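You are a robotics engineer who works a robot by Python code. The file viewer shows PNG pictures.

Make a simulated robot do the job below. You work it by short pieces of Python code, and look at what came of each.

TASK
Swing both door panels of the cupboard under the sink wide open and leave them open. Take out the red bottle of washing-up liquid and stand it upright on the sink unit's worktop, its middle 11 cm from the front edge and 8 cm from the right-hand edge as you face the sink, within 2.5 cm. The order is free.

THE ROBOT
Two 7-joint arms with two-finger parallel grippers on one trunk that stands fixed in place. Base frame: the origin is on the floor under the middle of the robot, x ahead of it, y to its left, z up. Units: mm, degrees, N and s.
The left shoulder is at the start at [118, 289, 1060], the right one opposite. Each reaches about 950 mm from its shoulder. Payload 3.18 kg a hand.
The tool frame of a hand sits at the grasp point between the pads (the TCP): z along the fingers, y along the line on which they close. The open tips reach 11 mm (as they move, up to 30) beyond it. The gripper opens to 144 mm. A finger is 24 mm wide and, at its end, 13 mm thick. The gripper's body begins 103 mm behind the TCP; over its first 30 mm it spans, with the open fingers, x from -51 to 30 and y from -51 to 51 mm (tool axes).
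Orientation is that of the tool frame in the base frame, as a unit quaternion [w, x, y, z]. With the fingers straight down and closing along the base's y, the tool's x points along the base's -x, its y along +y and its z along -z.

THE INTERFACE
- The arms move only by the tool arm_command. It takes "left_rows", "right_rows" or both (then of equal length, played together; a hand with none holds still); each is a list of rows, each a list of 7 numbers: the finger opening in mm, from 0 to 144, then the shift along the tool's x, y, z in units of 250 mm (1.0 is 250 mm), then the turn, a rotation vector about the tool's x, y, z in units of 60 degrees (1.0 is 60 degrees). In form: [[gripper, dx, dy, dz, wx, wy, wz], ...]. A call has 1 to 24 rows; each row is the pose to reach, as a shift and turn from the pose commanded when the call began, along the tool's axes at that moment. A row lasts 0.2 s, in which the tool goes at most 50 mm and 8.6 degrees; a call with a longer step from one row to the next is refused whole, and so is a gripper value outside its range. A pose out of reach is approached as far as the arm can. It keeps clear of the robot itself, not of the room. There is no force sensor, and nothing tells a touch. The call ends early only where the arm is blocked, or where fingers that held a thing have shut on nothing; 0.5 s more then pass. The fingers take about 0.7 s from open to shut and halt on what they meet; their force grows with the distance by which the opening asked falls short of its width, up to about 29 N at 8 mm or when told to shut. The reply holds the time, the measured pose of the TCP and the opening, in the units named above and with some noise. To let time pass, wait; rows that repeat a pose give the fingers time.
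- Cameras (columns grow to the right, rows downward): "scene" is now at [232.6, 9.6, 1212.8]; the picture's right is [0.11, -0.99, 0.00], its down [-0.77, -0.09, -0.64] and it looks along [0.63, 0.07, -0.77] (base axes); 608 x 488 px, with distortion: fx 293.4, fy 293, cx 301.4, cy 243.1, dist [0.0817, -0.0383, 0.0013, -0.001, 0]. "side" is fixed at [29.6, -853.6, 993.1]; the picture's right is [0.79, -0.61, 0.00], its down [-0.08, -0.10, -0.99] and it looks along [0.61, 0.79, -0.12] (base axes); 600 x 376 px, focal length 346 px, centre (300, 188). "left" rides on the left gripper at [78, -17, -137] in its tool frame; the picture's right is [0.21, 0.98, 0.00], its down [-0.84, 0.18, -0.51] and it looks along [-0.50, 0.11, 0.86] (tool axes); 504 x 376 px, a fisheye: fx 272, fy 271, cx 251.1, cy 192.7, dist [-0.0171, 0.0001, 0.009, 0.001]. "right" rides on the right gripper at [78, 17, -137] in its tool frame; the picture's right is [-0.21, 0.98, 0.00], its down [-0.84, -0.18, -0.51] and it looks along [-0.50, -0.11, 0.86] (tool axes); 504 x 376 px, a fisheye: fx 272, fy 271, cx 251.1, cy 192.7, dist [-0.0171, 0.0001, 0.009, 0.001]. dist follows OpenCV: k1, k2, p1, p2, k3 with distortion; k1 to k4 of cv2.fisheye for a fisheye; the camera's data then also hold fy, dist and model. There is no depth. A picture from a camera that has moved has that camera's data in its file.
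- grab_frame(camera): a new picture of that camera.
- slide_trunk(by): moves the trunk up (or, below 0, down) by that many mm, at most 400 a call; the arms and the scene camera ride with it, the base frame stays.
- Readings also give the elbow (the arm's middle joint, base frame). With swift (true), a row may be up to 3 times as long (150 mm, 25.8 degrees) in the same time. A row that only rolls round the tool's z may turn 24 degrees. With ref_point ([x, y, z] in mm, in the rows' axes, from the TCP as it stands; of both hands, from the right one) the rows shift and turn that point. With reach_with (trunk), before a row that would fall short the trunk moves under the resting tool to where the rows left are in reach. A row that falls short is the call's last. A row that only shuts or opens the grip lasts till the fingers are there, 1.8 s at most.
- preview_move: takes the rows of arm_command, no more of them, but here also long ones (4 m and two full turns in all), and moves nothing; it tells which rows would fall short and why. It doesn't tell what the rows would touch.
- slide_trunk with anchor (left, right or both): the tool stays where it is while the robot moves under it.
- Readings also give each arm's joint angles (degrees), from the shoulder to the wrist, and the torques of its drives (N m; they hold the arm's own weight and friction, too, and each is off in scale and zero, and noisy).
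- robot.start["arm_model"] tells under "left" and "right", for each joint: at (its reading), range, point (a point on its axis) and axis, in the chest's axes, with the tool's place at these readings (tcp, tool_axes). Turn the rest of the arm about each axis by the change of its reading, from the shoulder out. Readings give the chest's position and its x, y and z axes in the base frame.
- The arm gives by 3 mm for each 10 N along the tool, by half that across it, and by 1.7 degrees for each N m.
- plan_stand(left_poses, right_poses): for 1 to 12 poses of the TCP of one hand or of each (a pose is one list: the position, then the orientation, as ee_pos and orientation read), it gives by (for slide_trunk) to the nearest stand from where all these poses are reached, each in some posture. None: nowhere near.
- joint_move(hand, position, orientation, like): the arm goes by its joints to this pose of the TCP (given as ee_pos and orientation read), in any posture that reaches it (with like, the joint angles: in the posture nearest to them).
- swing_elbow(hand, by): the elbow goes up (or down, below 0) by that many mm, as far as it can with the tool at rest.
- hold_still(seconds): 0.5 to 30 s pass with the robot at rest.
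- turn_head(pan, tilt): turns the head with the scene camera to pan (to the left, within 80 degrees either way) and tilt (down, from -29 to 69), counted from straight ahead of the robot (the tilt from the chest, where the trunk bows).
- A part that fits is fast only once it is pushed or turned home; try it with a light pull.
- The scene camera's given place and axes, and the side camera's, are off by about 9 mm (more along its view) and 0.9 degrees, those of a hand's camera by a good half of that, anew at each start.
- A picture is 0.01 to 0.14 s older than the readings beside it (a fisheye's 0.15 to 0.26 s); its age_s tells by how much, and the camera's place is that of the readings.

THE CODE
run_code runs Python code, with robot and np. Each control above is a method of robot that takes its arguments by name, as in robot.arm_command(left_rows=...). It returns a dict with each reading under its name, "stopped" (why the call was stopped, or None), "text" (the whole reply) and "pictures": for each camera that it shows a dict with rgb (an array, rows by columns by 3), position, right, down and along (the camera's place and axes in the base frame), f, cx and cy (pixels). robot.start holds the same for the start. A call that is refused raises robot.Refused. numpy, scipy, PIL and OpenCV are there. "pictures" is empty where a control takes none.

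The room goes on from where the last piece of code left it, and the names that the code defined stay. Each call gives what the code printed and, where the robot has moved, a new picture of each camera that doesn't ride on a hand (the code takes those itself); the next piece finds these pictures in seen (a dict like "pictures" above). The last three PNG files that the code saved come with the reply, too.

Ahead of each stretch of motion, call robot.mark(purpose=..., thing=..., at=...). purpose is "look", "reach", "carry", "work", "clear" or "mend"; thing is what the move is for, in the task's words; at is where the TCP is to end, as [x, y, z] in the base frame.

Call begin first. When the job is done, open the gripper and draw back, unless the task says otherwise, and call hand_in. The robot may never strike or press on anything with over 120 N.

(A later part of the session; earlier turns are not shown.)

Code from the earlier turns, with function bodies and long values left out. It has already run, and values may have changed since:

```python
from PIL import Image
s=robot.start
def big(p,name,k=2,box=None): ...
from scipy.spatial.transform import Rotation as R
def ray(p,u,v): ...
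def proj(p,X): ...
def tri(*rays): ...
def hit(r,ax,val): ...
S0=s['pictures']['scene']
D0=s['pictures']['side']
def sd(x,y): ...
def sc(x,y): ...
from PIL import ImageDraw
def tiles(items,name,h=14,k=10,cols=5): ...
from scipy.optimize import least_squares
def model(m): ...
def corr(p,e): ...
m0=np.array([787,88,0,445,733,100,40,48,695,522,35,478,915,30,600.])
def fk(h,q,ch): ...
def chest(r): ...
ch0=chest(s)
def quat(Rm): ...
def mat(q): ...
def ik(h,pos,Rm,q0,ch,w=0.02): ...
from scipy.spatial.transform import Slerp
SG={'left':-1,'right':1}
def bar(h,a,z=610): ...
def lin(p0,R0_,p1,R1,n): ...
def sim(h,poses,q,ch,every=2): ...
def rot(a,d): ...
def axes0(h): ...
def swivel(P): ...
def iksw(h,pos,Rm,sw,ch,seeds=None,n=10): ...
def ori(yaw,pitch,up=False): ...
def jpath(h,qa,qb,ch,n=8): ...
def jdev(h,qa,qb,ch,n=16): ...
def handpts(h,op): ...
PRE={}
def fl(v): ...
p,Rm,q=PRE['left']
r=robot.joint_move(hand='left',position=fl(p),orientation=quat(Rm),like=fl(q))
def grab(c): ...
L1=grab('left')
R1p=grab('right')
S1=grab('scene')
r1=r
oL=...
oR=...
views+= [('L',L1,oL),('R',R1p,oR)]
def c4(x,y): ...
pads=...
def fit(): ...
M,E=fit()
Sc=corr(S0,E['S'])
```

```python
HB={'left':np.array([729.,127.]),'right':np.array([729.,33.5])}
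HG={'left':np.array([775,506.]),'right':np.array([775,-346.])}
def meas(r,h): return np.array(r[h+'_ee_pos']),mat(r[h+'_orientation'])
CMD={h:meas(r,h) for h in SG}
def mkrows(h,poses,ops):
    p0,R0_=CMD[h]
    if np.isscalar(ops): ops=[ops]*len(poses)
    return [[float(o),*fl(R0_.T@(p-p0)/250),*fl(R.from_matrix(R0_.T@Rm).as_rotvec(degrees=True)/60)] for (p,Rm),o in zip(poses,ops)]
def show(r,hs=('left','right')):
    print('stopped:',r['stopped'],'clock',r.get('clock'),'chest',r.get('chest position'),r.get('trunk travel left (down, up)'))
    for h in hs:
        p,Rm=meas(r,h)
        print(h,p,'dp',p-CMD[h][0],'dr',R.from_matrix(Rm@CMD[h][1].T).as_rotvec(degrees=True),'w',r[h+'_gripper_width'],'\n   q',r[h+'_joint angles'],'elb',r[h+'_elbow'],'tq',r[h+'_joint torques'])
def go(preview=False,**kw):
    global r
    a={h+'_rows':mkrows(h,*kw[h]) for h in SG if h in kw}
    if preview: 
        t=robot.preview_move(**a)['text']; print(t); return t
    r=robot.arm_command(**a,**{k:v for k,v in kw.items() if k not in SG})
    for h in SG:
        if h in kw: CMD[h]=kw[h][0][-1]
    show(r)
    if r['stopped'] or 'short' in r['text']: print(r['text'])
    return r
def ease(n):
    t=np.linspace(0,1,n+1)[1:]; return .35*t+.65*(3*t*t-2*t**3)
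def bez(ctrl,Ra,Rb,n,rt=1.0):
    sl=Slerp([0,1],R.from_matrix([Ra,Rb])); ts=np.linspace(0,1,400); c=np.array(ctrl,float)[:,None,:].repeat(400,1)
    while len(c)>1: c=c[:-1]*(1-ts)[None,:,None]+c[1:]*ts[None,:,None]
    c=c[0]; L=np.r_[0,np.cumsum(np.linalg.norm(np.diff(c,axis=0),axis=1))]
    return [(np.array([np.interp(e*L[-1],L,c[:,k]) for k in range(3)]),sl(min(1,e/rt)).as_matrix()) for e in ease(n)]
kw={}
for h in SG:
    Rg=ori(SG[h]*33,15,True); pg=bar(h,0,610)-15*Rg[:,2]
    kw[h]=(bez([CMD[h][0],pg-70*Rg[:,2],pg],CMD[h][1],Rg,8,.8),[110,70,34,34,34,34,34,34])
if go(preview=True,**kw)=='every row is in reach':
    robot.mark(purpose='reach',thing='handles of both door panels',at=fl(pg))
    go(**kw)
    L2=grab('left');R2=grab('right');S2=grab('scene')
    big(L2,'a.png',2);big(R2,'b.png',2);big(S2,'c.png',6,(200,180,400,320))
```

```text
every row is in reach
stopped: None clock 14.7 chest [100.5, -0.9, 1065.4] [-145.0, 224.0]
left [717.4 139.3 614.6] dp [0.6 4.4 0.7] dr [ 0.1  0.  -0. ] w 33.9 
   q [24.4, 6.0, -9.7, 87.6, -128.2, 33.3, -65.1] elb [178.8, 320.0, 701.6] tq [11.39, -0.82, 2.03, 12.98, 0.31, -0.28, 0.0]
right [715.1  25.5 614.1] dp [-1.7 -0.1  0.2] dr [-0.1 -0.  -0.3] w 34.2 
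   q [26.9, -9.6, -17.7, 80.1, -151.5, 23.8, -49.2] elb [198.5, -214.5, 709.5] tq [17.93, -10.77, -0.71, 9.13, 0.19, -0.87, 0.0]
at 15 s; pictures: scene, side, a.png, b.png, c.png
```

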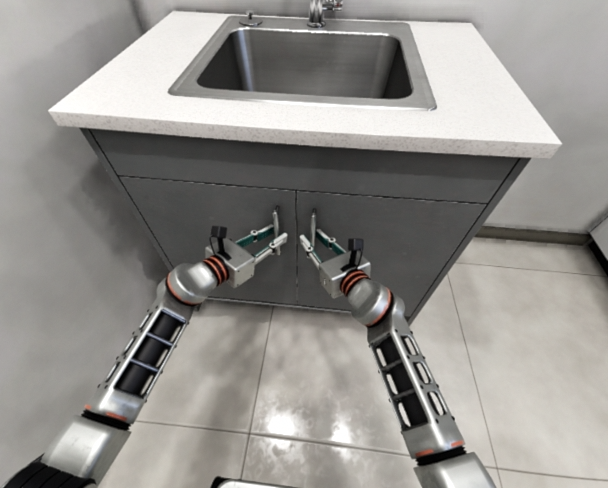

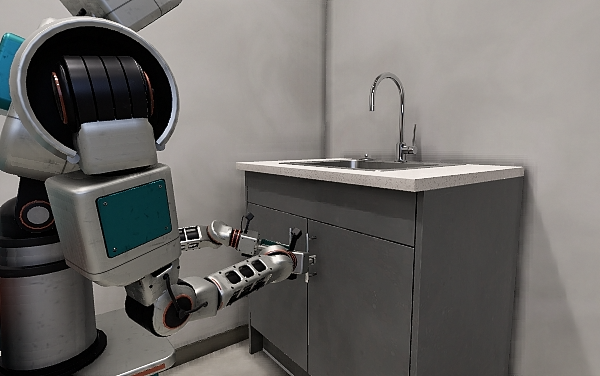

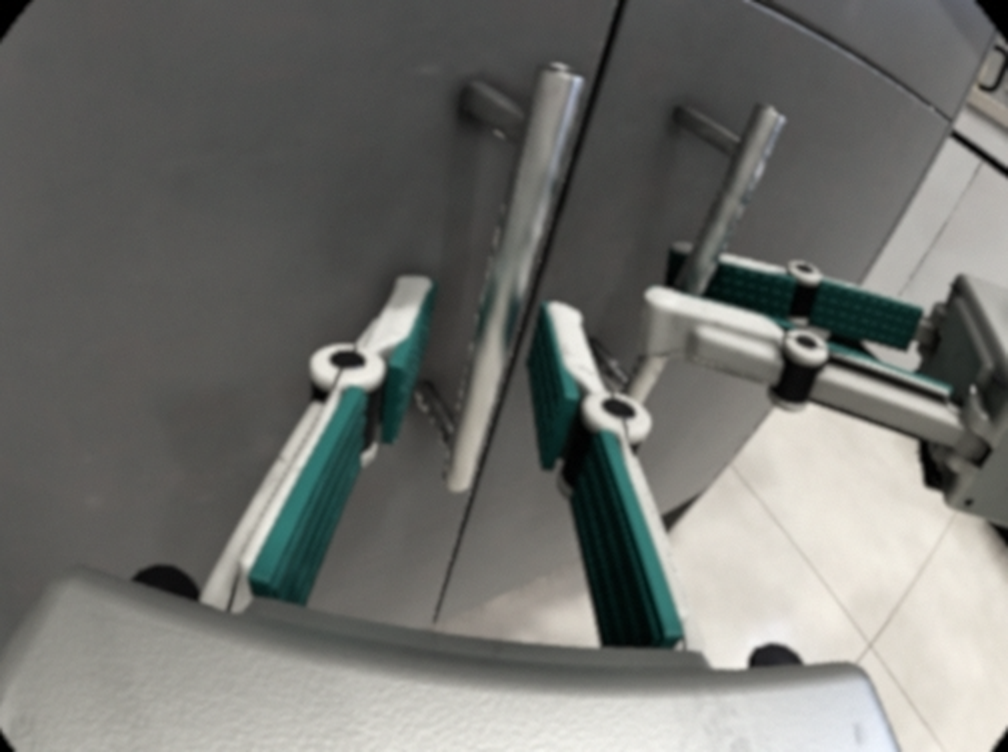

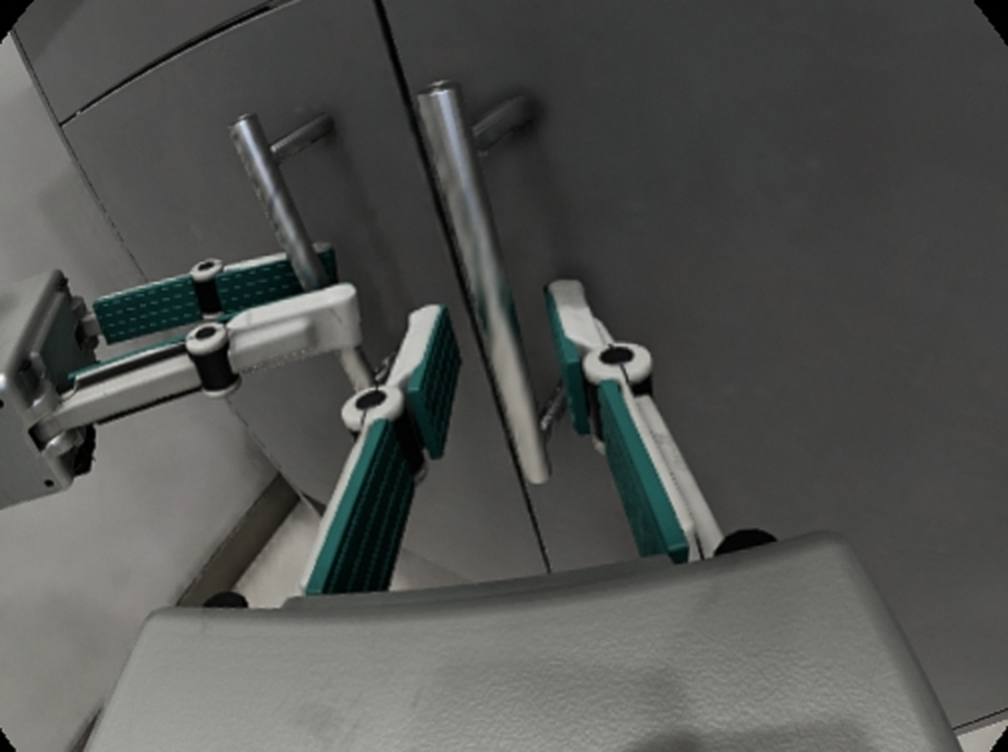

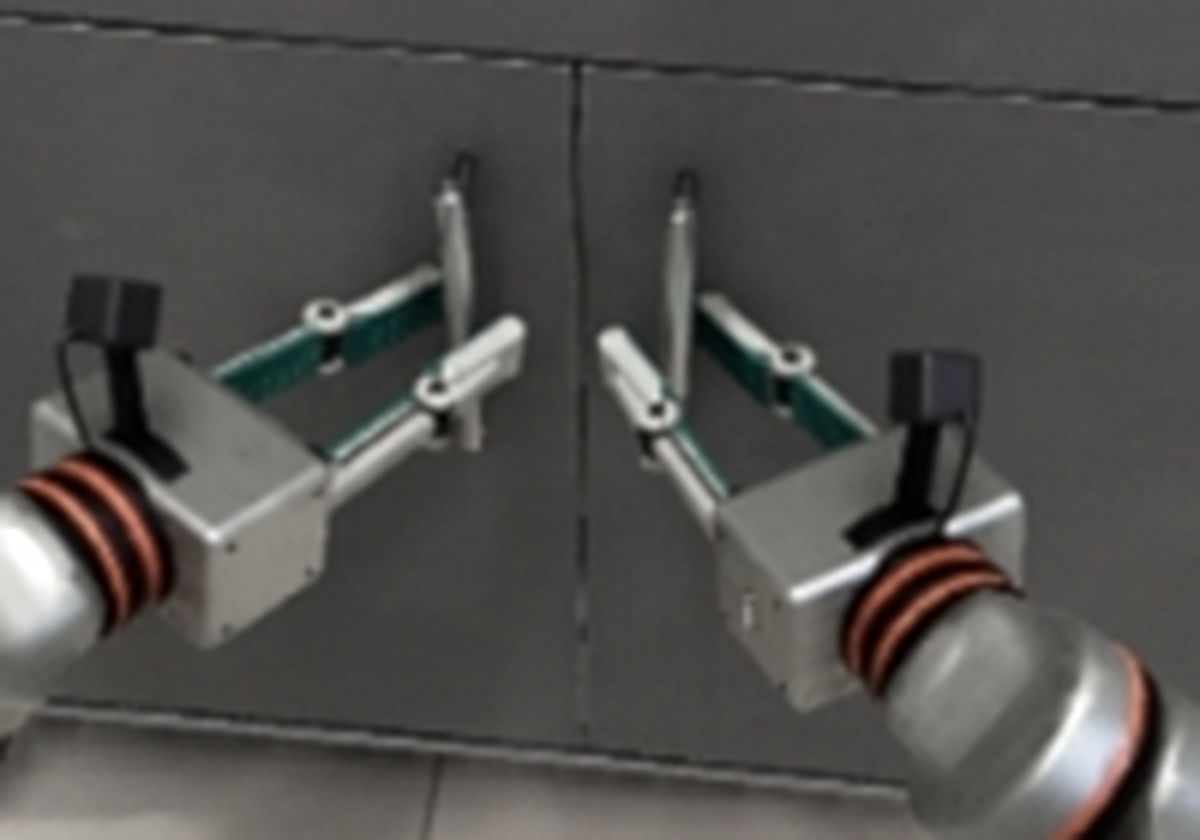

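```python
g_=robot.grab_frame(camera='left'); print(g_['text'])
Lc=corr(L2,E['L']);Rc=corr(R2,E['R'])
for k,a,b in(('Lt',(561,73),(246,122)),('Rt',(768,111),(438,91)),('Lpost',(472,98),(325,126)),('Rpost',(682,116),(522,112))):
    print(k,tri(ray(Lc,*sc(*a)),ray(Rc,*sc(*b))))
for h,a,b in(('left',(433,281),(335,250)),('right',(668,250),(546,288))):
    X=tri(ray(Lc,*sc(*a)),ray(Rc,*sc(*b))); p,Rm=meas(r,h); print(h,'tip',X,Rm.T@(X[0]-p),'bar',Rm.T@(bar(h,0,610)-p))
def yawf(h,a): return -33+28*(a/88)**2 if h=='left' else 33-5*(a/90)**2
def arc(h,angs):
    out=[]
    for a in angs:
        Rm=ori(yawf(h,a),15,True); out.append((bar(h,a,610)-15*Rm[:,2],Rm))
    return out
go(preview=True,**{h:(arc(h,np.arange(5,91,5)),0) for h in SG})
```

```text
taken
Lt (array([730.1, 123.9, 696.2]), [0.3, 0.3])
Rt (array([728.5,  32.8, 697. ]), [0.7, 0.7])
Lpost (array([765.7, 125.9, 676.7]), [0.4, 0.4])
Rpost (array([764.5,  32. , 677.2]), [0.9, 0.9])
left tip (array([752.6, 136. , 618.9]), [1.2, 1.2]) [ 12.3 -16.4  29.1] bar [-0.1  4.  17.1]
right tip (array([749.3,  26.2, 619.3]), [0.7, 0.7]) [12.6 17.9 26.8] bar [ 0.2  0.8 16.5]
every row is in reach
at 15 s; pictures: scene, side
```

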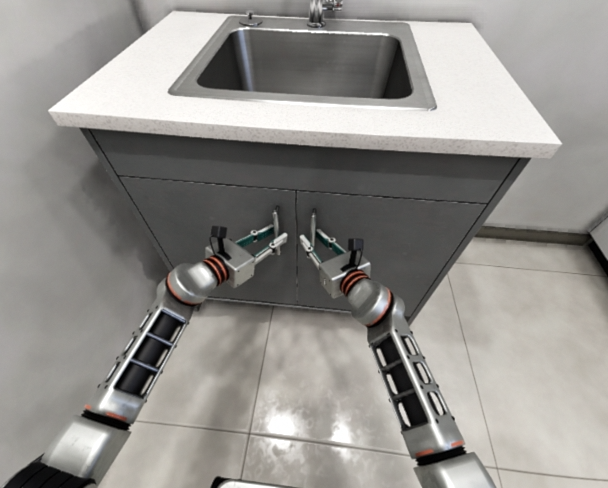

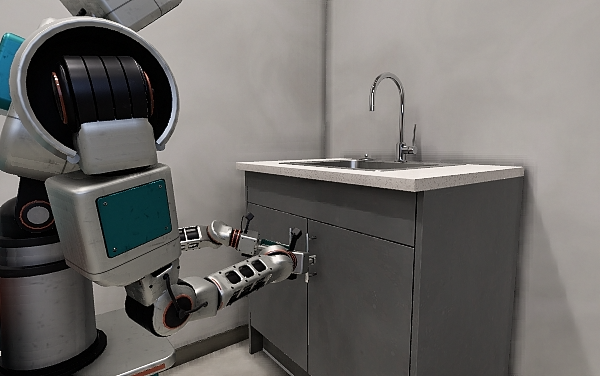

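```python
HB={'left':np.array([729.,126.]),'right':np.array([729.,33.])}
DEP={'left':10,'right':10}
def arc(h,angs):
    out=[]
    for a in angs:
        Rm=ori(yawf(h,a),15,True); out.append((bar(h,a,610)-DEP[h]*Rm[:,2],Rm))
    return out
go(**{h:(arc(h,[0,0,0]),[26,20,0]) for h in SG})
big(grab('left'),'a.png',1);big(grab('right'),'b.png',1)
```

```text
stopped: None clock 16.2 chest [100.5, -1.1, 1065.4] [-145.0, 224.0]
left [720.  132.1 614.4] dp [-0.9  0.8  1.8] dr [-0.   0.1 -0.1] w 11.6 
   q [25.2, 5.4, -10.0, 86.7, -128.3, 33.2, -65.0] elb [185.8, 317.7, 703.3] tq [11.82, 0.97, 4.0, 13.03, 0.09, -0.71, 0.01]
right [718.6  27.9 611.6] dp [-2.3  0.2 -1. ] dr [-0.1  0.1 -0.1] w 11.1 
   q [27.7, -9.8, -17.7, 78.8, -151.0, 23.1, -49.3] elb [198.3, -217.5, 707.6] tq [17.01, -12.27, -2.7, 9.85, 0.21, -0.71, -0.04]
at 16 s; pictures: scene, side, a.png, b.png
```

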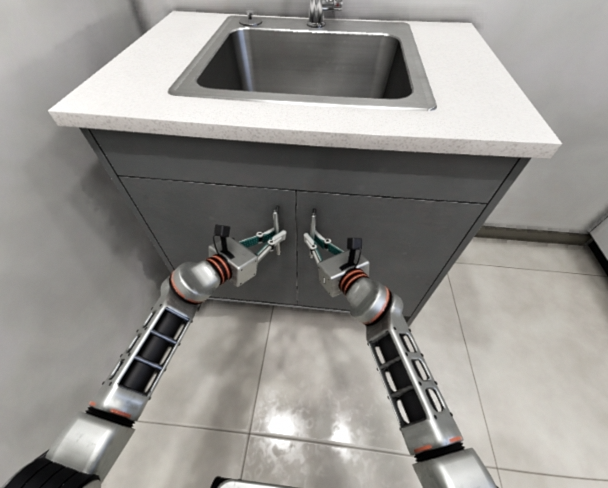

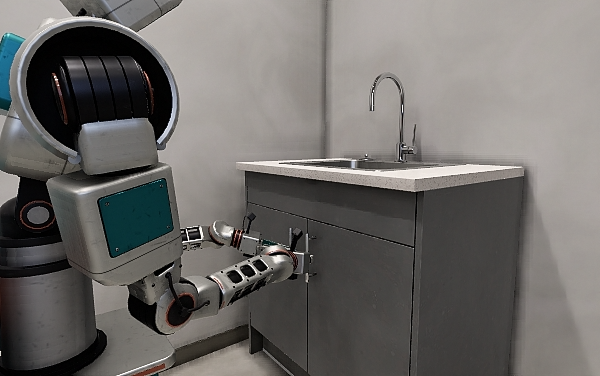

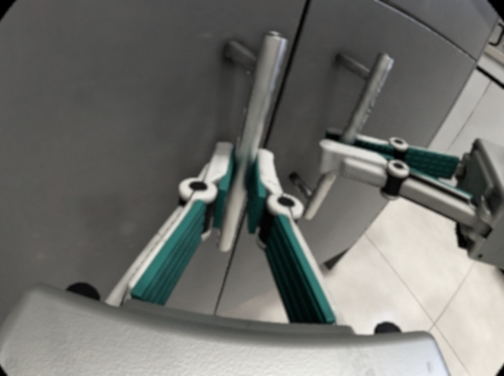

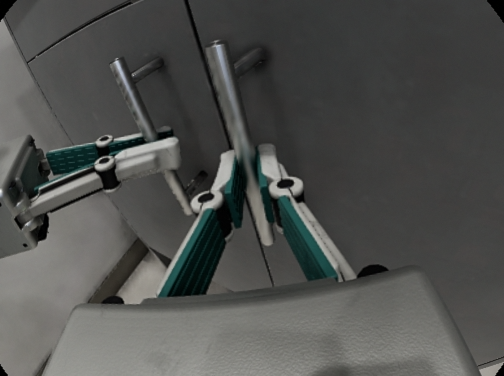

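```python
L3=grab('left');R3=grab('right')
an=[1,3,6,10,14.5,19,23.5,28,32.5,36,38.5,40]
robot.mark(purpose='work',thing='both door panels',at=fl(arc('right',[40])[0][0]))
go(**{h:(arc(h,an),0) for h in SG})
L4=grab('left');R4=grab('right');S4=grab('scene')
big(L4,'a.png',1);big(R4,'b.png',1);big(S4,'c.png',2)
```

```text
stopped: None clock 19.2 chest [98.7, -0.3, 1066.5] [-145.0, 224.0]
left [485.6 242.6 613.4] dp [-1.3 -6.3  0.8] dr [-0.3 -0.1 -0.8] w 11.6 
   q [-15.4, 18.5, -1.2, 117.3, -101.4, 22.3, -78.8] elb [-51.4, 404.2, 757.7] tq [1.13, 5.0, 12.39, 9.25, 0.07, -2.13, 0.14]
right [483.9 -85.2 612.8] dp [-4.1  5.2  0.2] dr [ 0.3 -0.   0.7] w 11.6 
   q [-9.3, 10.6, -19.9, 116.5, -143.7, 17.4, -47.1] elb [-26.7, -345.3, 731.1] tq [3.96, -0.99, 4.1, 11.13, 0.03, -2.81, 0.2]
at 19 s; pictures: scene, side, a.png, b.png, c.png
```

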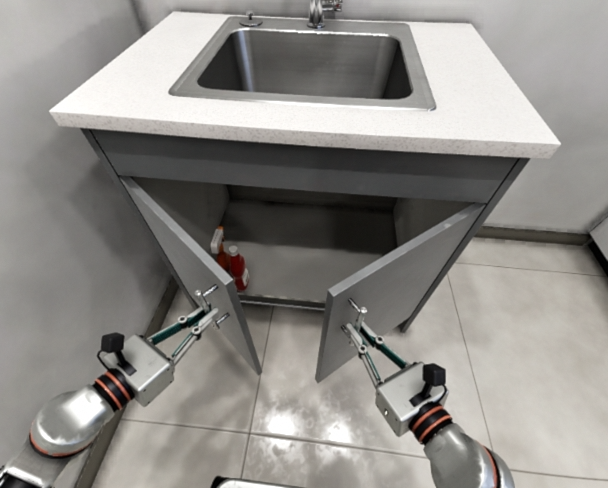

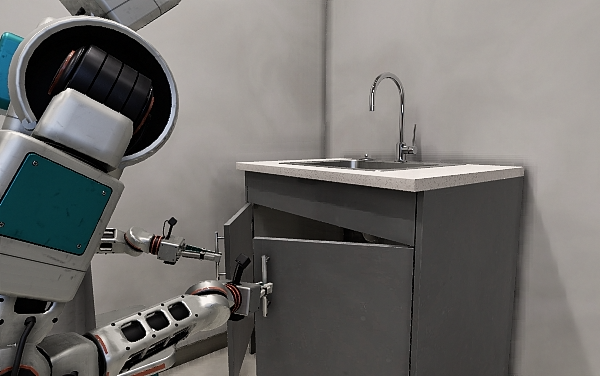

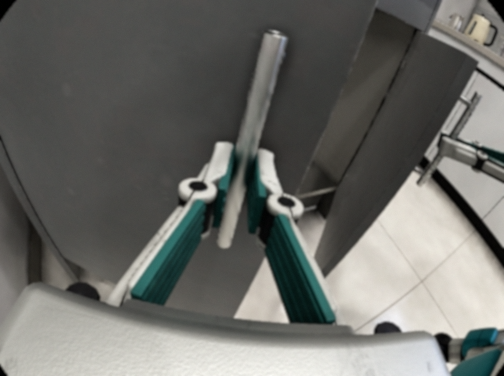

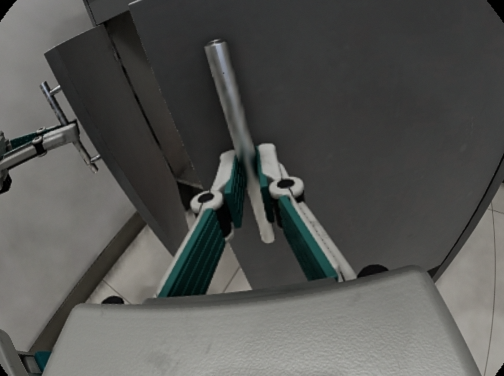

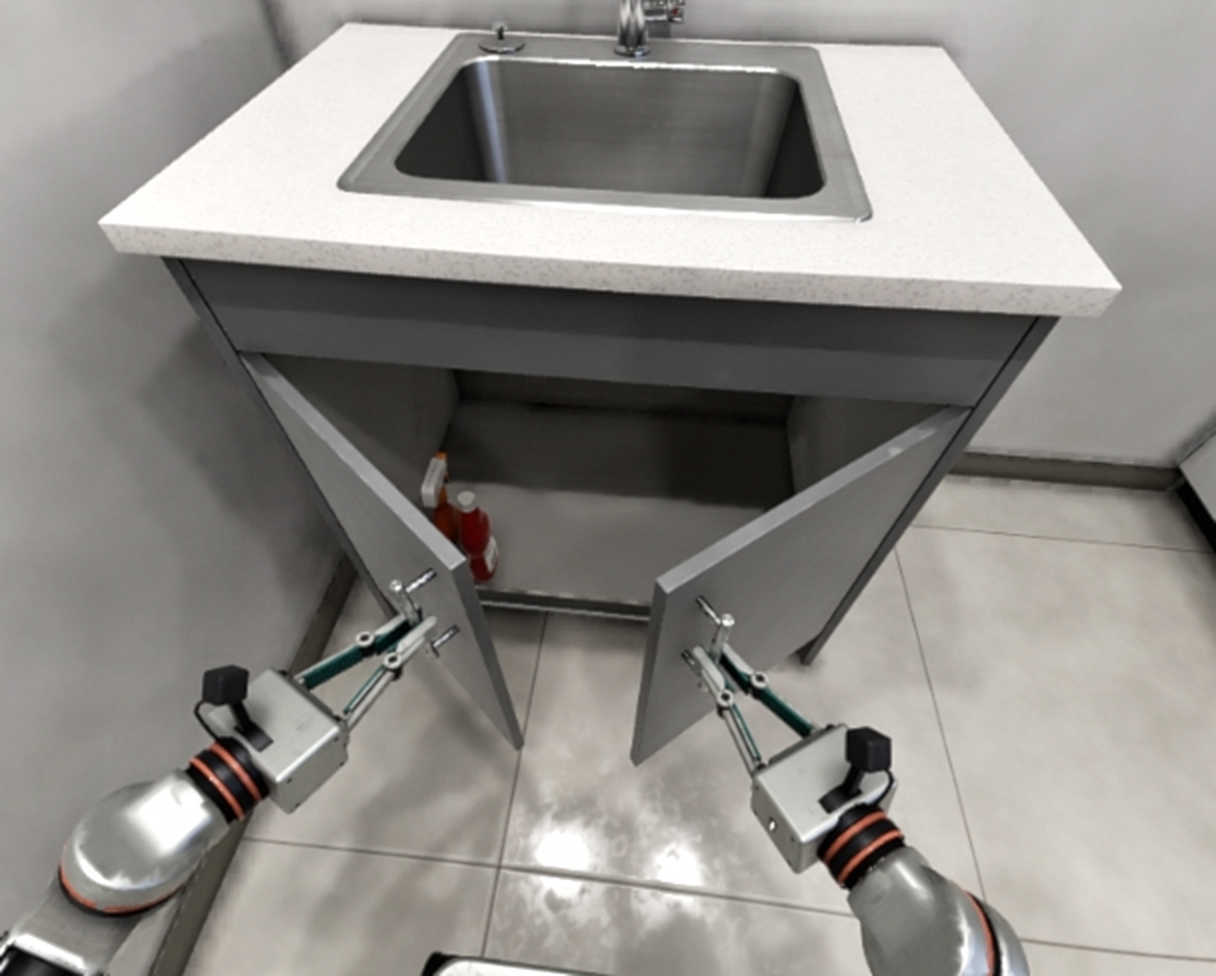

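```python
HG={'left':np.array([768.5,509.5]),'right':np.array([768,-349.5])}
an=[42,45,49,53.5,58,62.5,66,68.5,70]
robot.mark(purpose='work',thing='both door panels',at=fl(arc('right',[70])[0][0]))
go(**{h:(arc(h,an),0) for h in SG})
L5=grab('left');R5=grab('right');S5=grab('scene')
def overlay(p,c,X,name,k=2,box=None):
    im=Image.fromarray(np.asarray(p['rgb']).astype(np.uint8)); o=np.zeros(2)
    if box: im=im.crop(box); o=np.array(box[:2])
    im=im.resize((im.width*k,im.height*k),Image.LANCZOS); d=ImageDraw.Draw(im)
    for u,v in (proj(corr(p,E[c]),X)-o+.5)*k-.5: d.ellipse([u-2,v-2,u+2,v+2],fill=(0,255,0))
    im.save(name)
P,_=fk('left',r['left_joint angles'],chest(r)); print(P)
overlay(S5,'S',[P[5]+[0,d,0] for d in(0,25,50,75,100)],'c.png')
big(L5,'a.png',1);big(R5,'b.png',1)
```

```text
stopped: None clock 21.7 chest [98.5, -0.2, 1066.8] [-145.0, 224.0]
left [384.5 416.9 614.8] dp [-0.8 -1.1  2.2] dr [ 0.   0.  -0.6] w 11.6 
   q [-31.3, 11.3, 25.2, 114.8, -70.6, 38.1, -111.4] elb [-138.1, 373.3, 812.9] tq [-4.27, 4.7, 7.02, 8.16, 0.22, -0.59, -0.08]
right [ 384.3 -261.2  611.6] dp [-2.6 -1.  -1. ] dr [ 0.2 -0.   0.6] w 11.6 
   q [-27.0, 50.0, -19.1, 120.9, -121.0, -21.4, -25.9] elb [-36.5, -561.0, 872.6] tq [-1.76, 9.06, 5.69, 6.06, 0.33, -1.27, -0.02]
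[[ 117.4  215.4 1060.3]
 [ 117.4  288.4 1060.3]
 [  34.9  309.8  992. ]
 [-137.7  372.7  812.8]
 [ -54.2  415.7  751.9]
 [ 151.1  483.5  678.1]
 [ 202.3  469.   663.9]
 [ 384.4  417.3  613.2]]
at 22 s; pictures: scene, side, c.png, a.png, b.png
```

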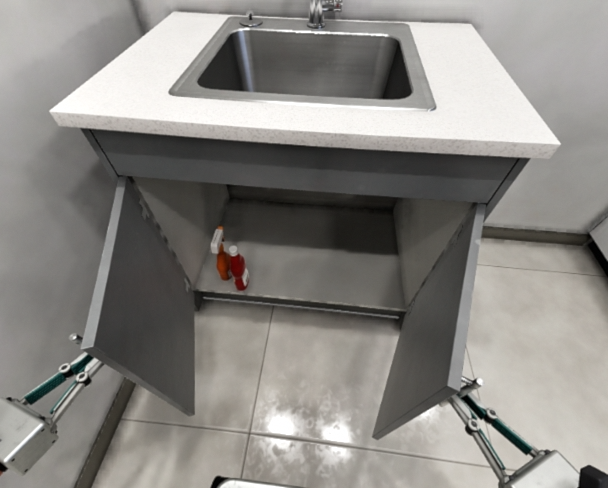

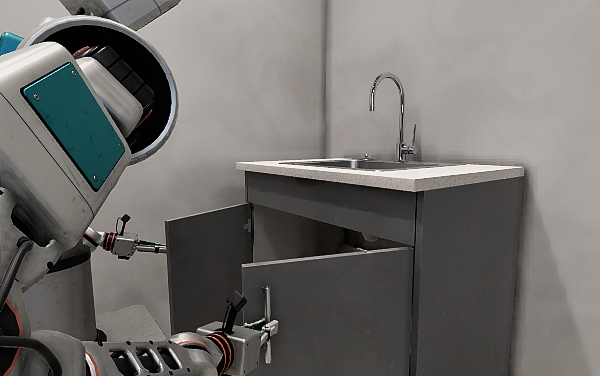

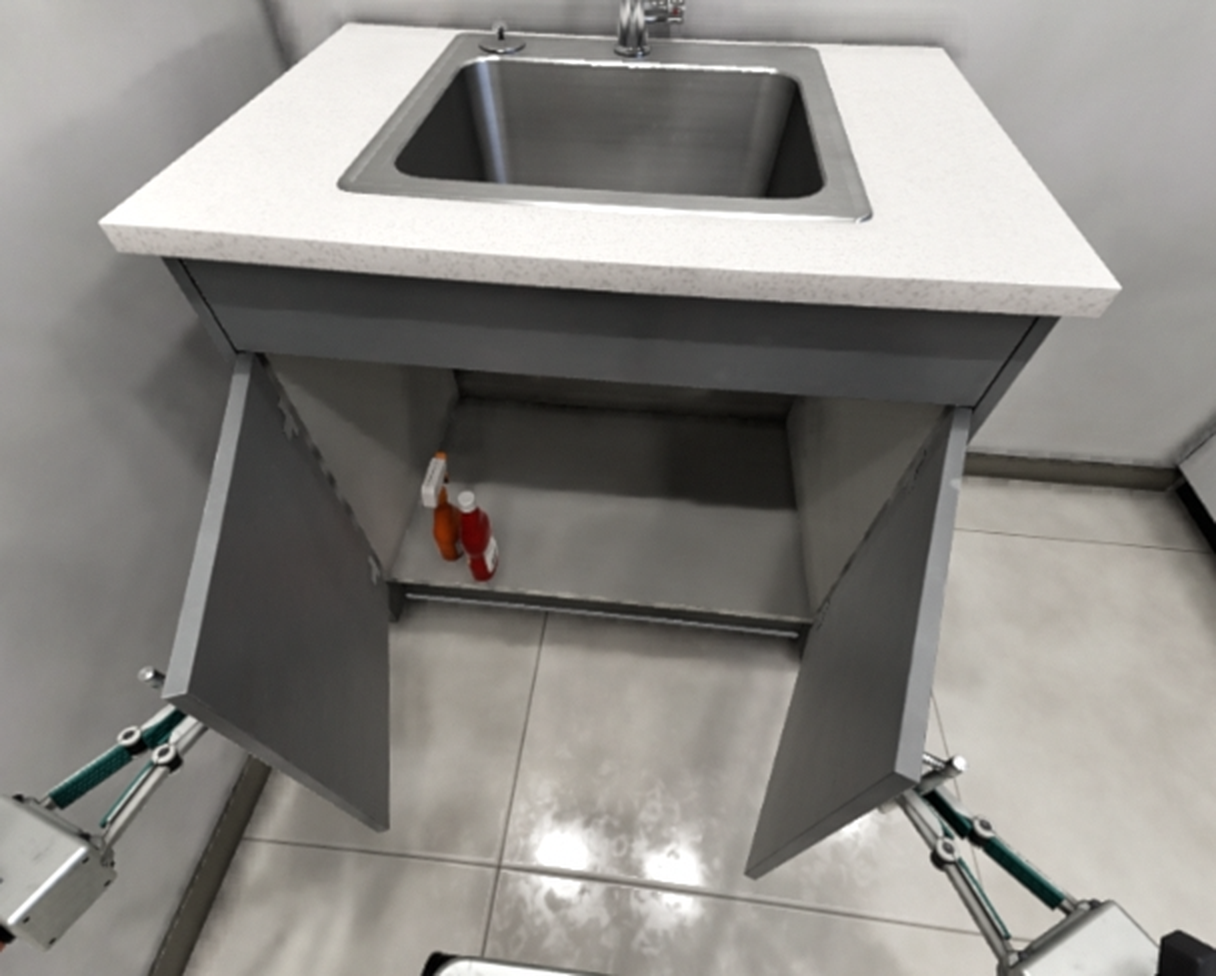

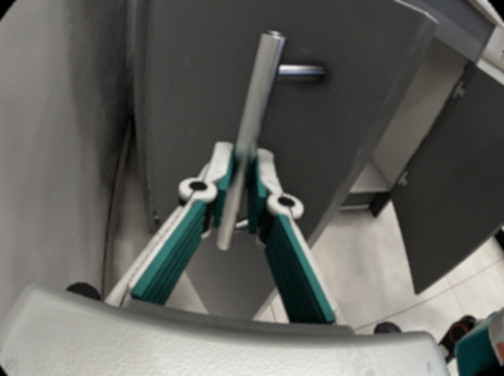

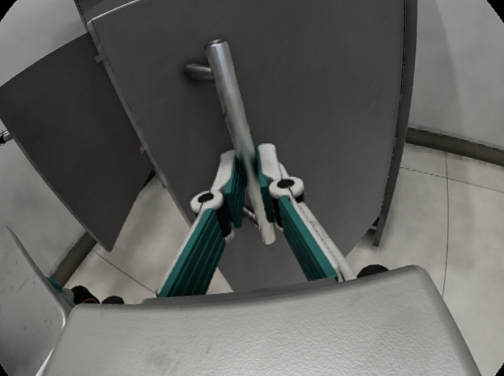

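```python
def ring(c,rad): return [c+rad*np.array([np.cos(t),np.sin(t),0]) for t in np.linspace(0,2*np.pi,40)]
qa=[-15.4, 18.5, -1.2, 117.3, -101.4, 22.3, -78.8]
W=fk('left',qa,chest(r))[0][5]
overlay(S4,'S',[W]+ring(W,50)+ring(W,70),'a.png',4,(0,320,200,488))
W=fk('left',[24.4, 6.0, -9.7, 87.6, -128.2, 33.3, -65.1],ch0)[0][5];W2=fk('right',[26.9, -9.6, -17.7, 80.1, -151.5, 23.8, -49.2],ch0)[0][5]
overlay(S2,'S',[W,W2]+ring(W,50)+ring(W,70)+ring(W2,50)+ring(W2,70),'b.png',3,(60,200,500,488))
Lc=corr(L5,E['L']);print('wall foot',hit(ray(Lc,112,285),2,0),hit(ray(Lc,121,200),2,0))
Sc=corr(S5,E['S'])
for uv in((238,352),(163,697),(186,696),(972,409),(921,781),(895,772)): print(hit(ray(Sc,*sc(*uv)),2,732))
big(S5,'c.png',10,(190,215,290,305))
```

```text
wall foot [591.5 641.1   0. ] [910.  632.7  -0. ]
[770.2 510.  732. ]
[367.4 362.6 732. ]
[369.7 345.9 732. ]
[ 768.8 -349.6  732. ]
[ 368.1 -205.8  732. ]
[ 371.8 -188.8  732. ]
at 22 s; pictures: a.png, b.png, c.png
```

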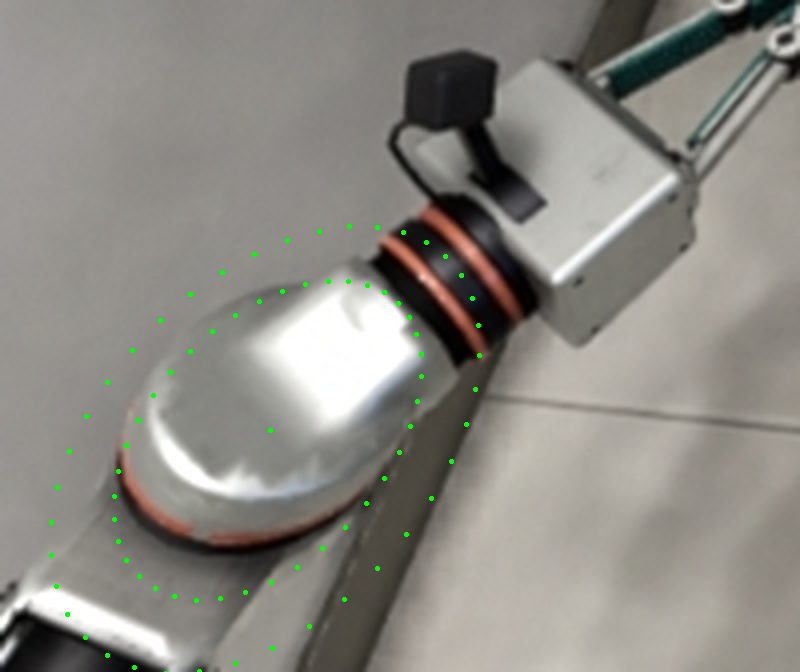

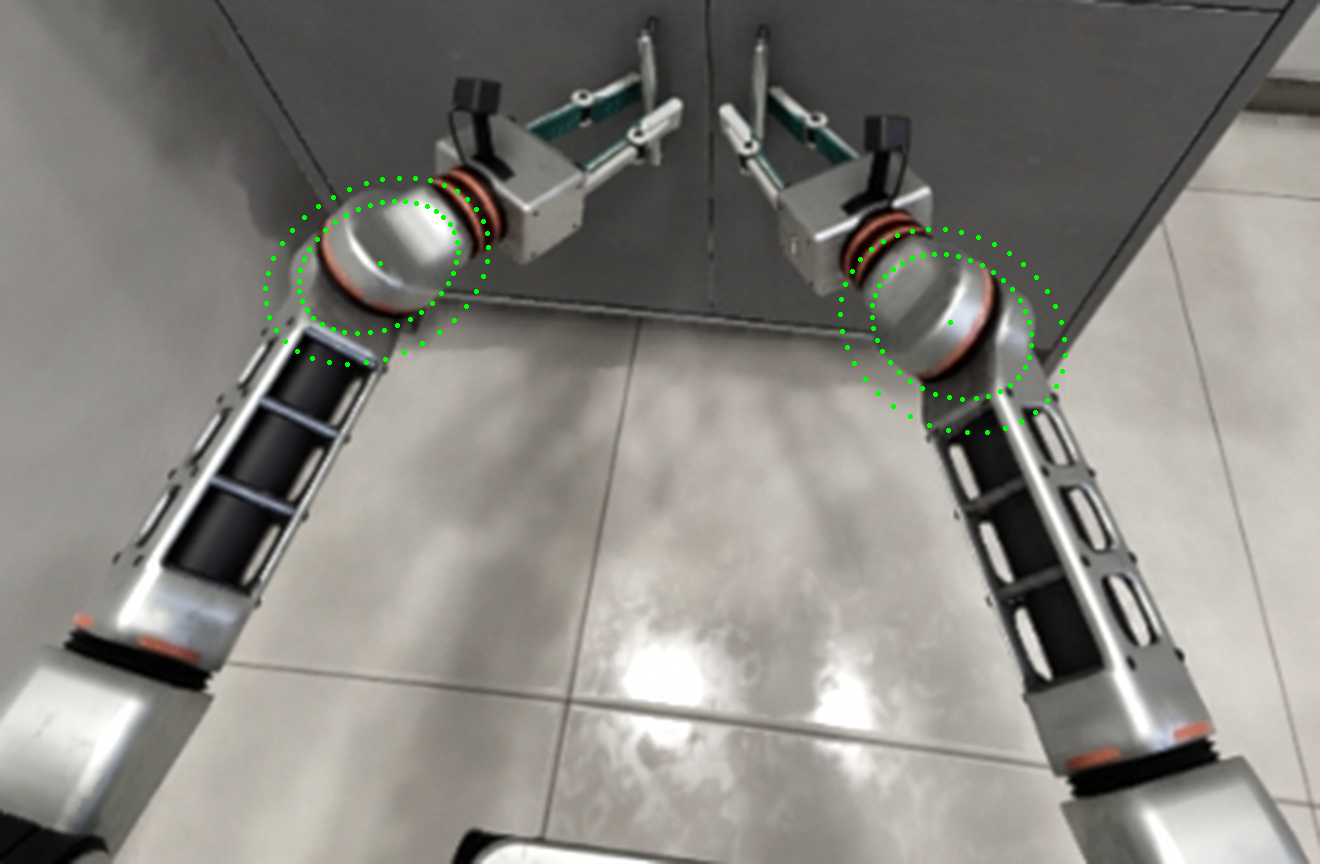

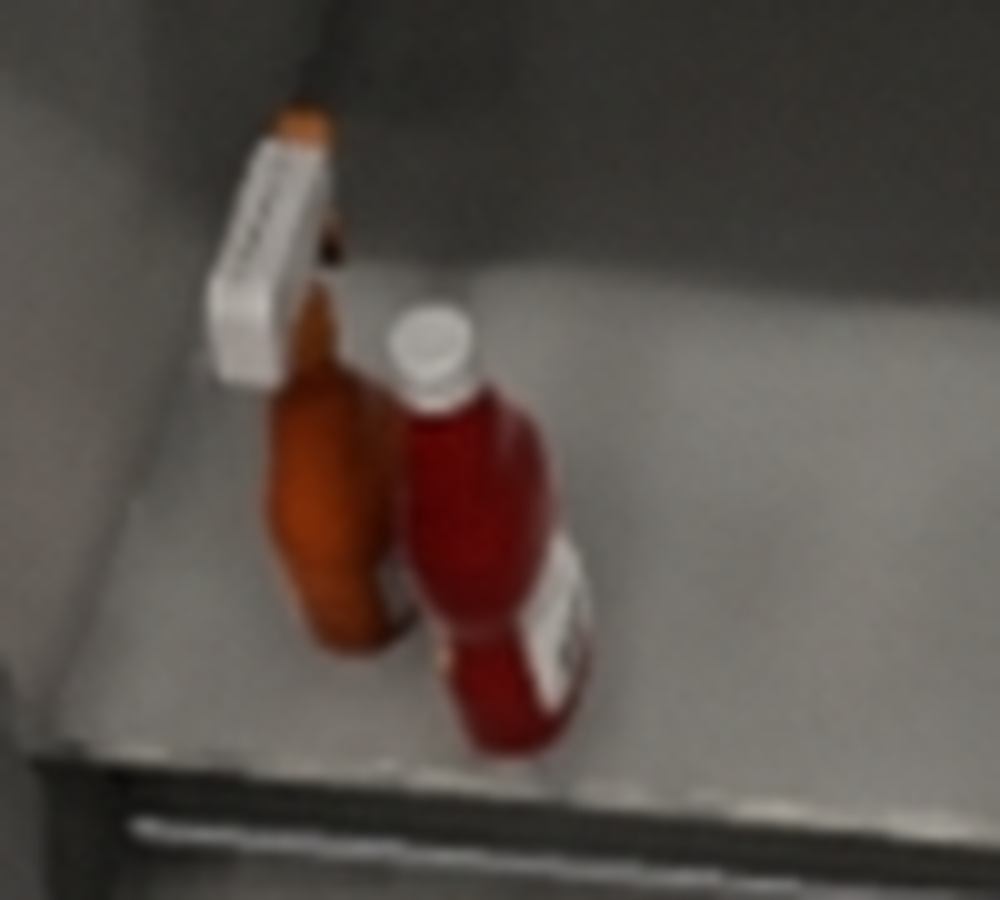

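```python
yl70=yawf('left',70);yr70=yawf('right',70)
def yawf(h,a): return yl70+(-2.5-yl70)*(a-70)/20 if h=='left' else yr70+(22-yr70)*(a-70)/20
an=[72,75,78.5,82,85,87,88.5,89.5,90]
sim('left',arc('left',an),r['left_joint angles'],chest(r),3)
robot.mark(purpose='work',thing='both door panels',at=fl(arc('right',[90])[0][0]))
go(**{h:(arc(h,an),0) for h in SG})
L6=grab('left');R6=grab('right');S6=grab('scene')
big(L6,'a.png',2);big(R6,'b.png',1);big(S6,'c.png',2)
```

```text
[375. 473. 613.] q [ -31.   11.   30.  112.  -67.   38. -112.] elb [-138.  372.  813.] wr [136. 515. 678.] err 0.0
[374. 530. 613.] q [ -30.   12.   34.  108.  -63.   37. -111.] elb [-131.  384.  810.] wr [132. 548. 678.] err 0.0
[375. 549. 613.] q [ -29.   13.   35.  106.  -62.   36. -110.] elb [-127.  389.  808.] wr [133. 560. 678.] err 0.0
stopped: None clock 24.0 chest [99.2, 0.0, 1066.6] [-145.0, 224.0]
left [376.5 549.8 614.8] dp [1.2 0.4 2.2] dr [-0.1  0.1 -0.6] w 11.6 
   q [-28.2, 12.8, 36.2, 106.3, -65.0, 38.0, -108.7] elb [-124.4, 386.5, 801.9] tq [-5.84, 6.46, 8.19, 7.46, 0.33, 0.04, 0.01]
right [ 375.2 -389.6  612.5] dp [-1.3  2.5 -0.1] dr [ 0.1 -0.1  0.3] w 11.6 
   q [-40.2, 59.1, -7.1, 114.6, -116.5, -38.6, -8.1] elb [-29.5, -600.0, 937.1] tq [-3.42, 8.66, 4.29, 3.78, 0.15, -0.84, 0.07]
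at 24 s; pictures: scene, side, a.png, b.png, c.png
```

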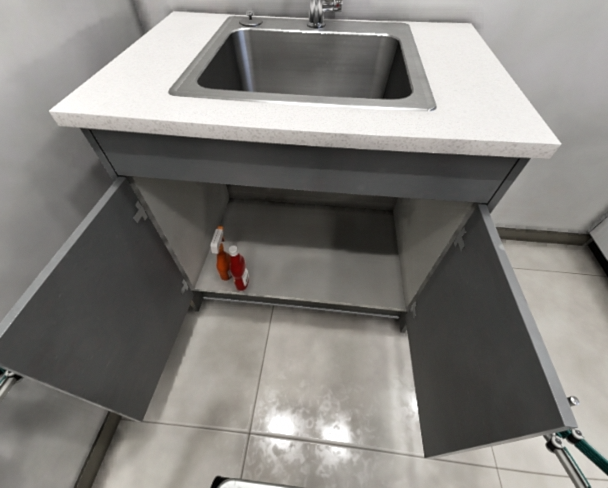

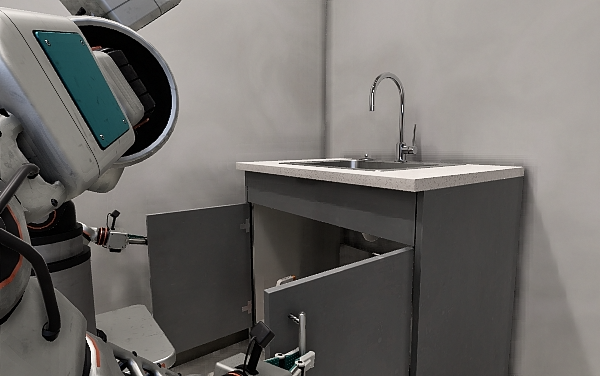

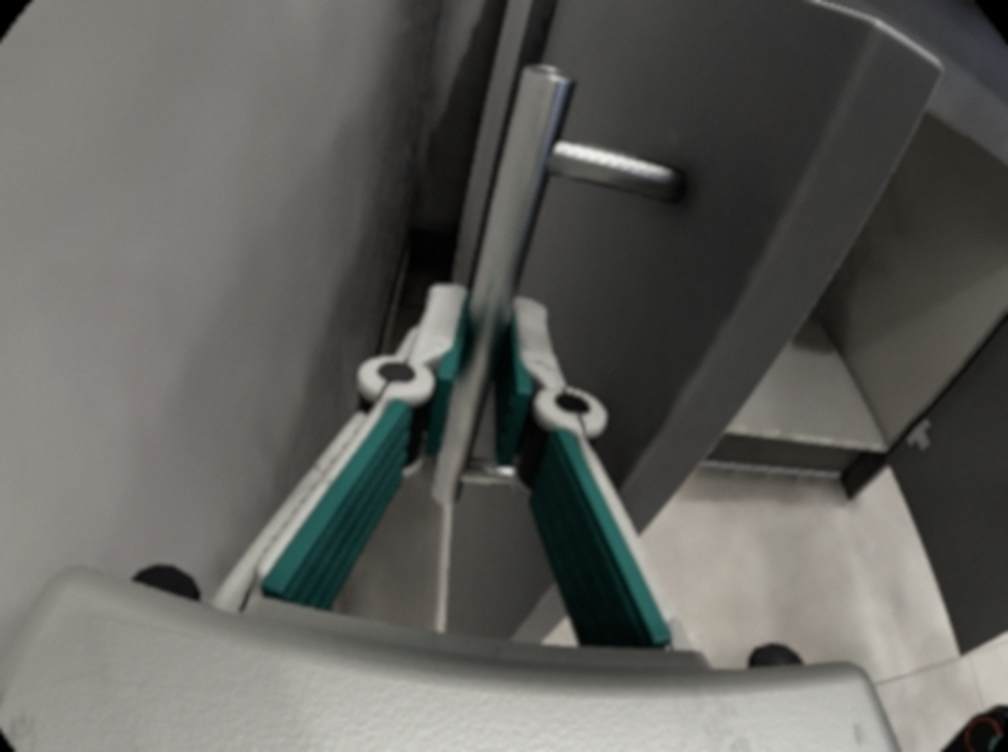

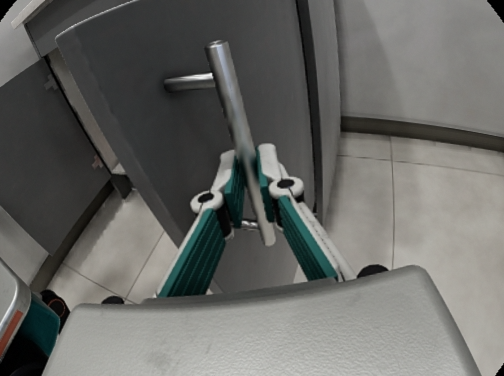

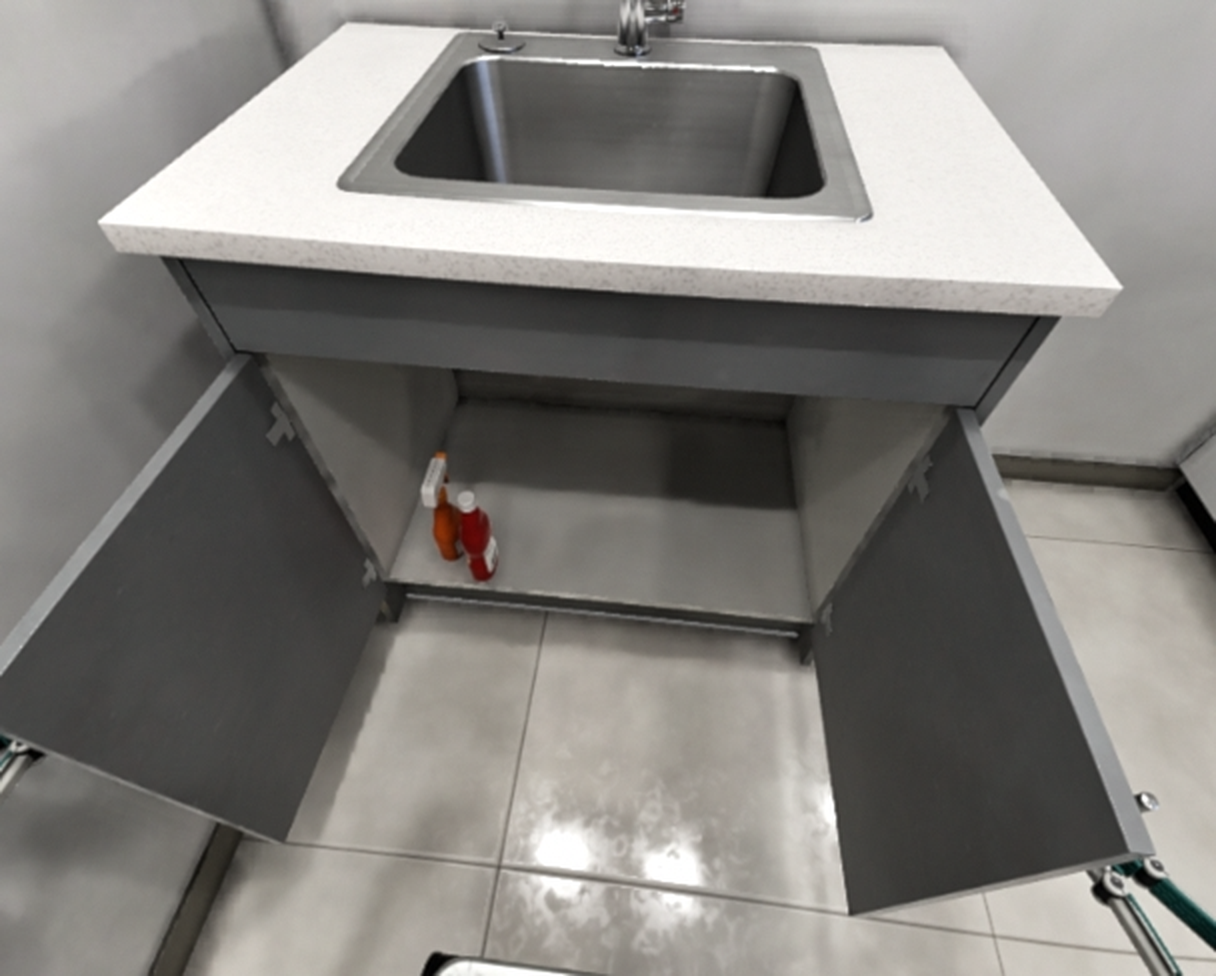

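```python
Sc=corr(S6,E['S']); D6=grab('side'); Dc=corr(D6,E['D'])
print('floor edge',hit(ray(Sc,*sc(386,580)),1,511),hit(ray(Sc,*sc(812,622)),1,-351),hit(ray(Sc,*sc(600,602)),0,789))
print('tri',tri(ray(Sc,*sc(812,622)),ray(corr(L6,E['L']),*sc(887,451))))
print('back',hit(ray(Sc,*sc(460,400)),1,511),hit(ray(Sc,*sc(786,420)),1,-351))
def c10(x,y): return (190+(x+.5)/10-.5,215+(y+.5)/10-.5)
Sc=corr(S5,E['S'])
for zf in(160,172):
    print('base front',hit(ray(Sc,*c10(505,755)),2,zf),'spray',hit(ray(Sc,*c10(350,655)),2,zf))
for x in(820,840,860,880): print('cap',hit(ray(Sc,*c10(432,342)),0,x),'spray head',hit(ray(Sc,*c10(243,290)),0,x+20))
big(D6,'a.png',6,(60,240,320,376))
print('base plate',hit(ray(corr(S6,E['S']),*sc(470,962)),0,235), hit(ray(Dc,172,352),0,231))
```

```text
floor edge [797.2 511.  134.3] [ 811.3 -351.   109.6] [789.   71.7 142.3]
tri (array([ 780.4, -332.6,  165.7]), [1.3, 1.3])
back [1357.8  511.   114.5] [1387.8 -351.   106.3]
base front [801.6 313.6 160. ] spray [840.6 387.4 160. ]
base front [795.1 310.1 172. ] spray [833.6 383.1 172. ]
cap [820.  303.9 408.1] spray head [840.  376.3 401.5]
cap [840. 314. 381.] spray head [860.  388.4 375.1]
cap [860.  324.  353.8] spray head [880.  400.5 348.6]
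cap [880.  334.1 326.7] spray head [900.  412.6 322.2]
base plate [235.  141.  421.8] [ 231.  -125.3  544.1]
at 24 s; pictures: a.png
```

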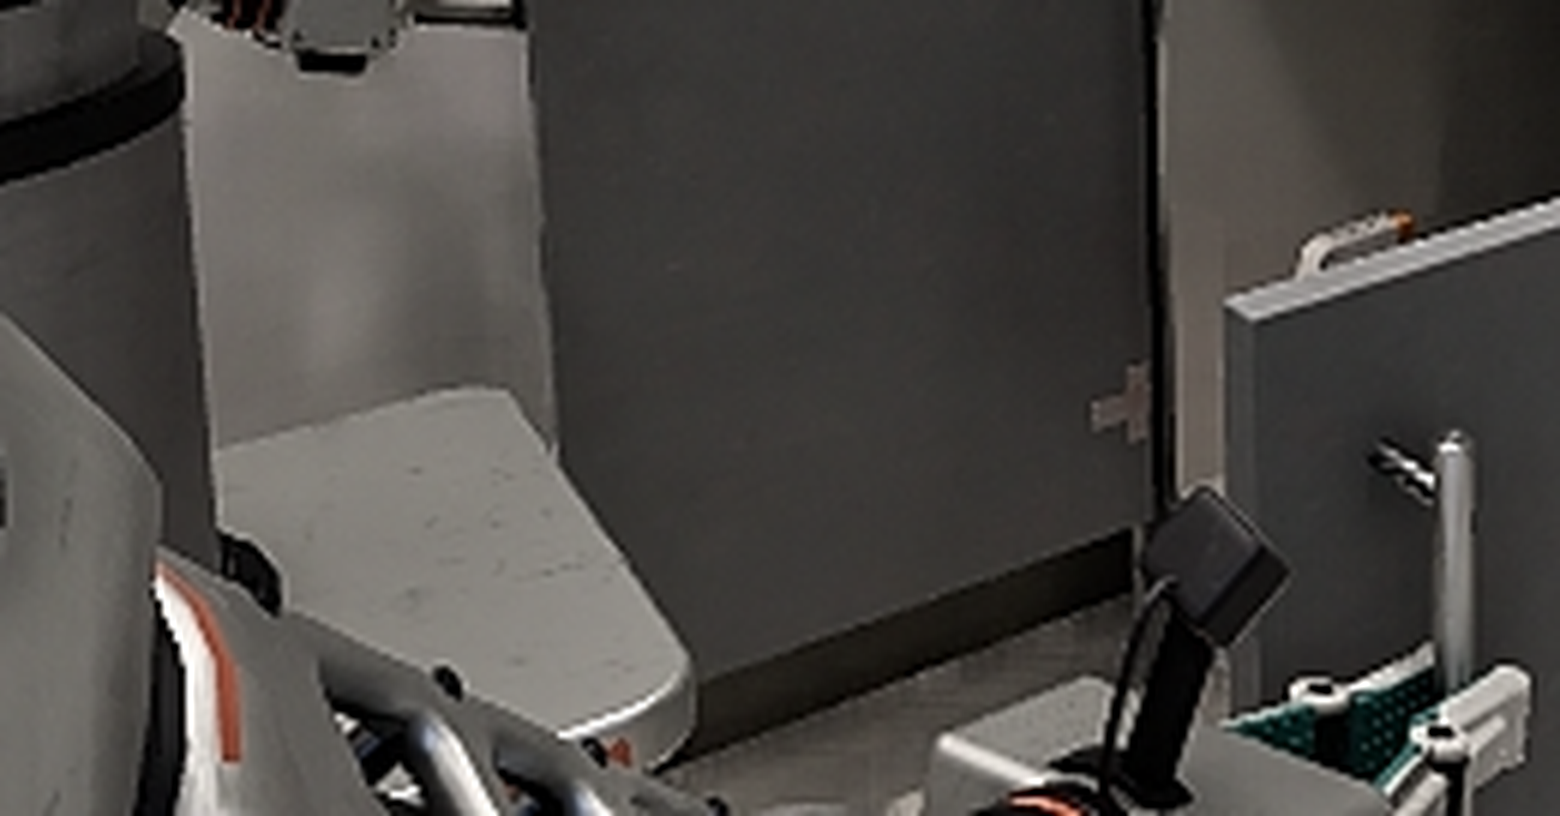

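```python
def chest_by(by):
    Lh=303.5; z0=1066-Lh*np.cos(np.radians(19.26)); th=np.arccos(min(1,(1066+by-z0)/Lh))
    return np.array([Lh*np.sin(th),-.5,1066+by]),rot([0,1,0],np.degrees(th))
for pitch in(10,20,30,40):
    Rg=ori(0,pitch,True);Rp=ori(-46,pitch,True)
    pg=np.array([850,319,290.])-5*Rg[:,2];pp=np.array([839,-292,1075.])-5*Rp[:,2]
    A=[*fl(pg),*quat(Rg)];B=[*fl(pp),*quat(Rp)]
    print(pitch,[robot.plan_stand(left_poses=x)['text'] for x in([A],[B],[A,B])])
    for by in(0,-30,-60,-90,-120,-145):
        C,Ax=chest_by(by);Sh=C+Ax@[20,288.6,0]
        print('   ',by,Sh.round(0),round(np.linalg.norm(pg-251*Rg[:,2]-Sh)),round(np.linalg.norm(pp-251*Rp[:,2]-Sh)))
```

```text
10 ['by: None', 'by: None', 'by: None']
    0 [ 119.  288. 1059.] 869 678
    -30 [ 179.  288. 1025.] 808 635
    -60 [217. 288. 993.] 761 612
    -90 [244. 288. 961.] 720 600
    -120 [265. 288. 929.] 682 595
    -145 [278. 288. 903.] 653 596
20 ['by: None', 'by: None', 'by: None']
    0 [ 119.  288. 1059.] 840 694
    -30 [ 179.  288. 1025.] 778 654
    -60 [217. 288. 993.] 730 634
    -90 [244. 288. 961.] 689 624
    -120 [265. 288. 929.] 651 621
    -145 [278. 288. 903.] 622 623
30 ['by: None', 'by: None', 'by: None']
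    0 [ 119.  288. 1059.] 820 720
    -30 [ 179.  288. 1025.] 756 681
    -60 [217. 288. 993.] 707 664
    -90 [244. 288. 961.] 666 656
    -120 [265. 288. 929.] 628 655
    -145 [278. 288. 903.] 599 658
40 ['by: None', 'by: None', 'by: None']
    0 [ 119.  288. 1059.] 808 752
    -30 [ 179.  288. 1025.] 743 716
    -60 [217. 288. 993.] 694 700
    -90 [244. 288. 961.] 652 693
    -120 [265. 288. 929.] 615 693
    -145 [278. 288. 903.] 586 697
at 24 s; pictures: scene, side
```

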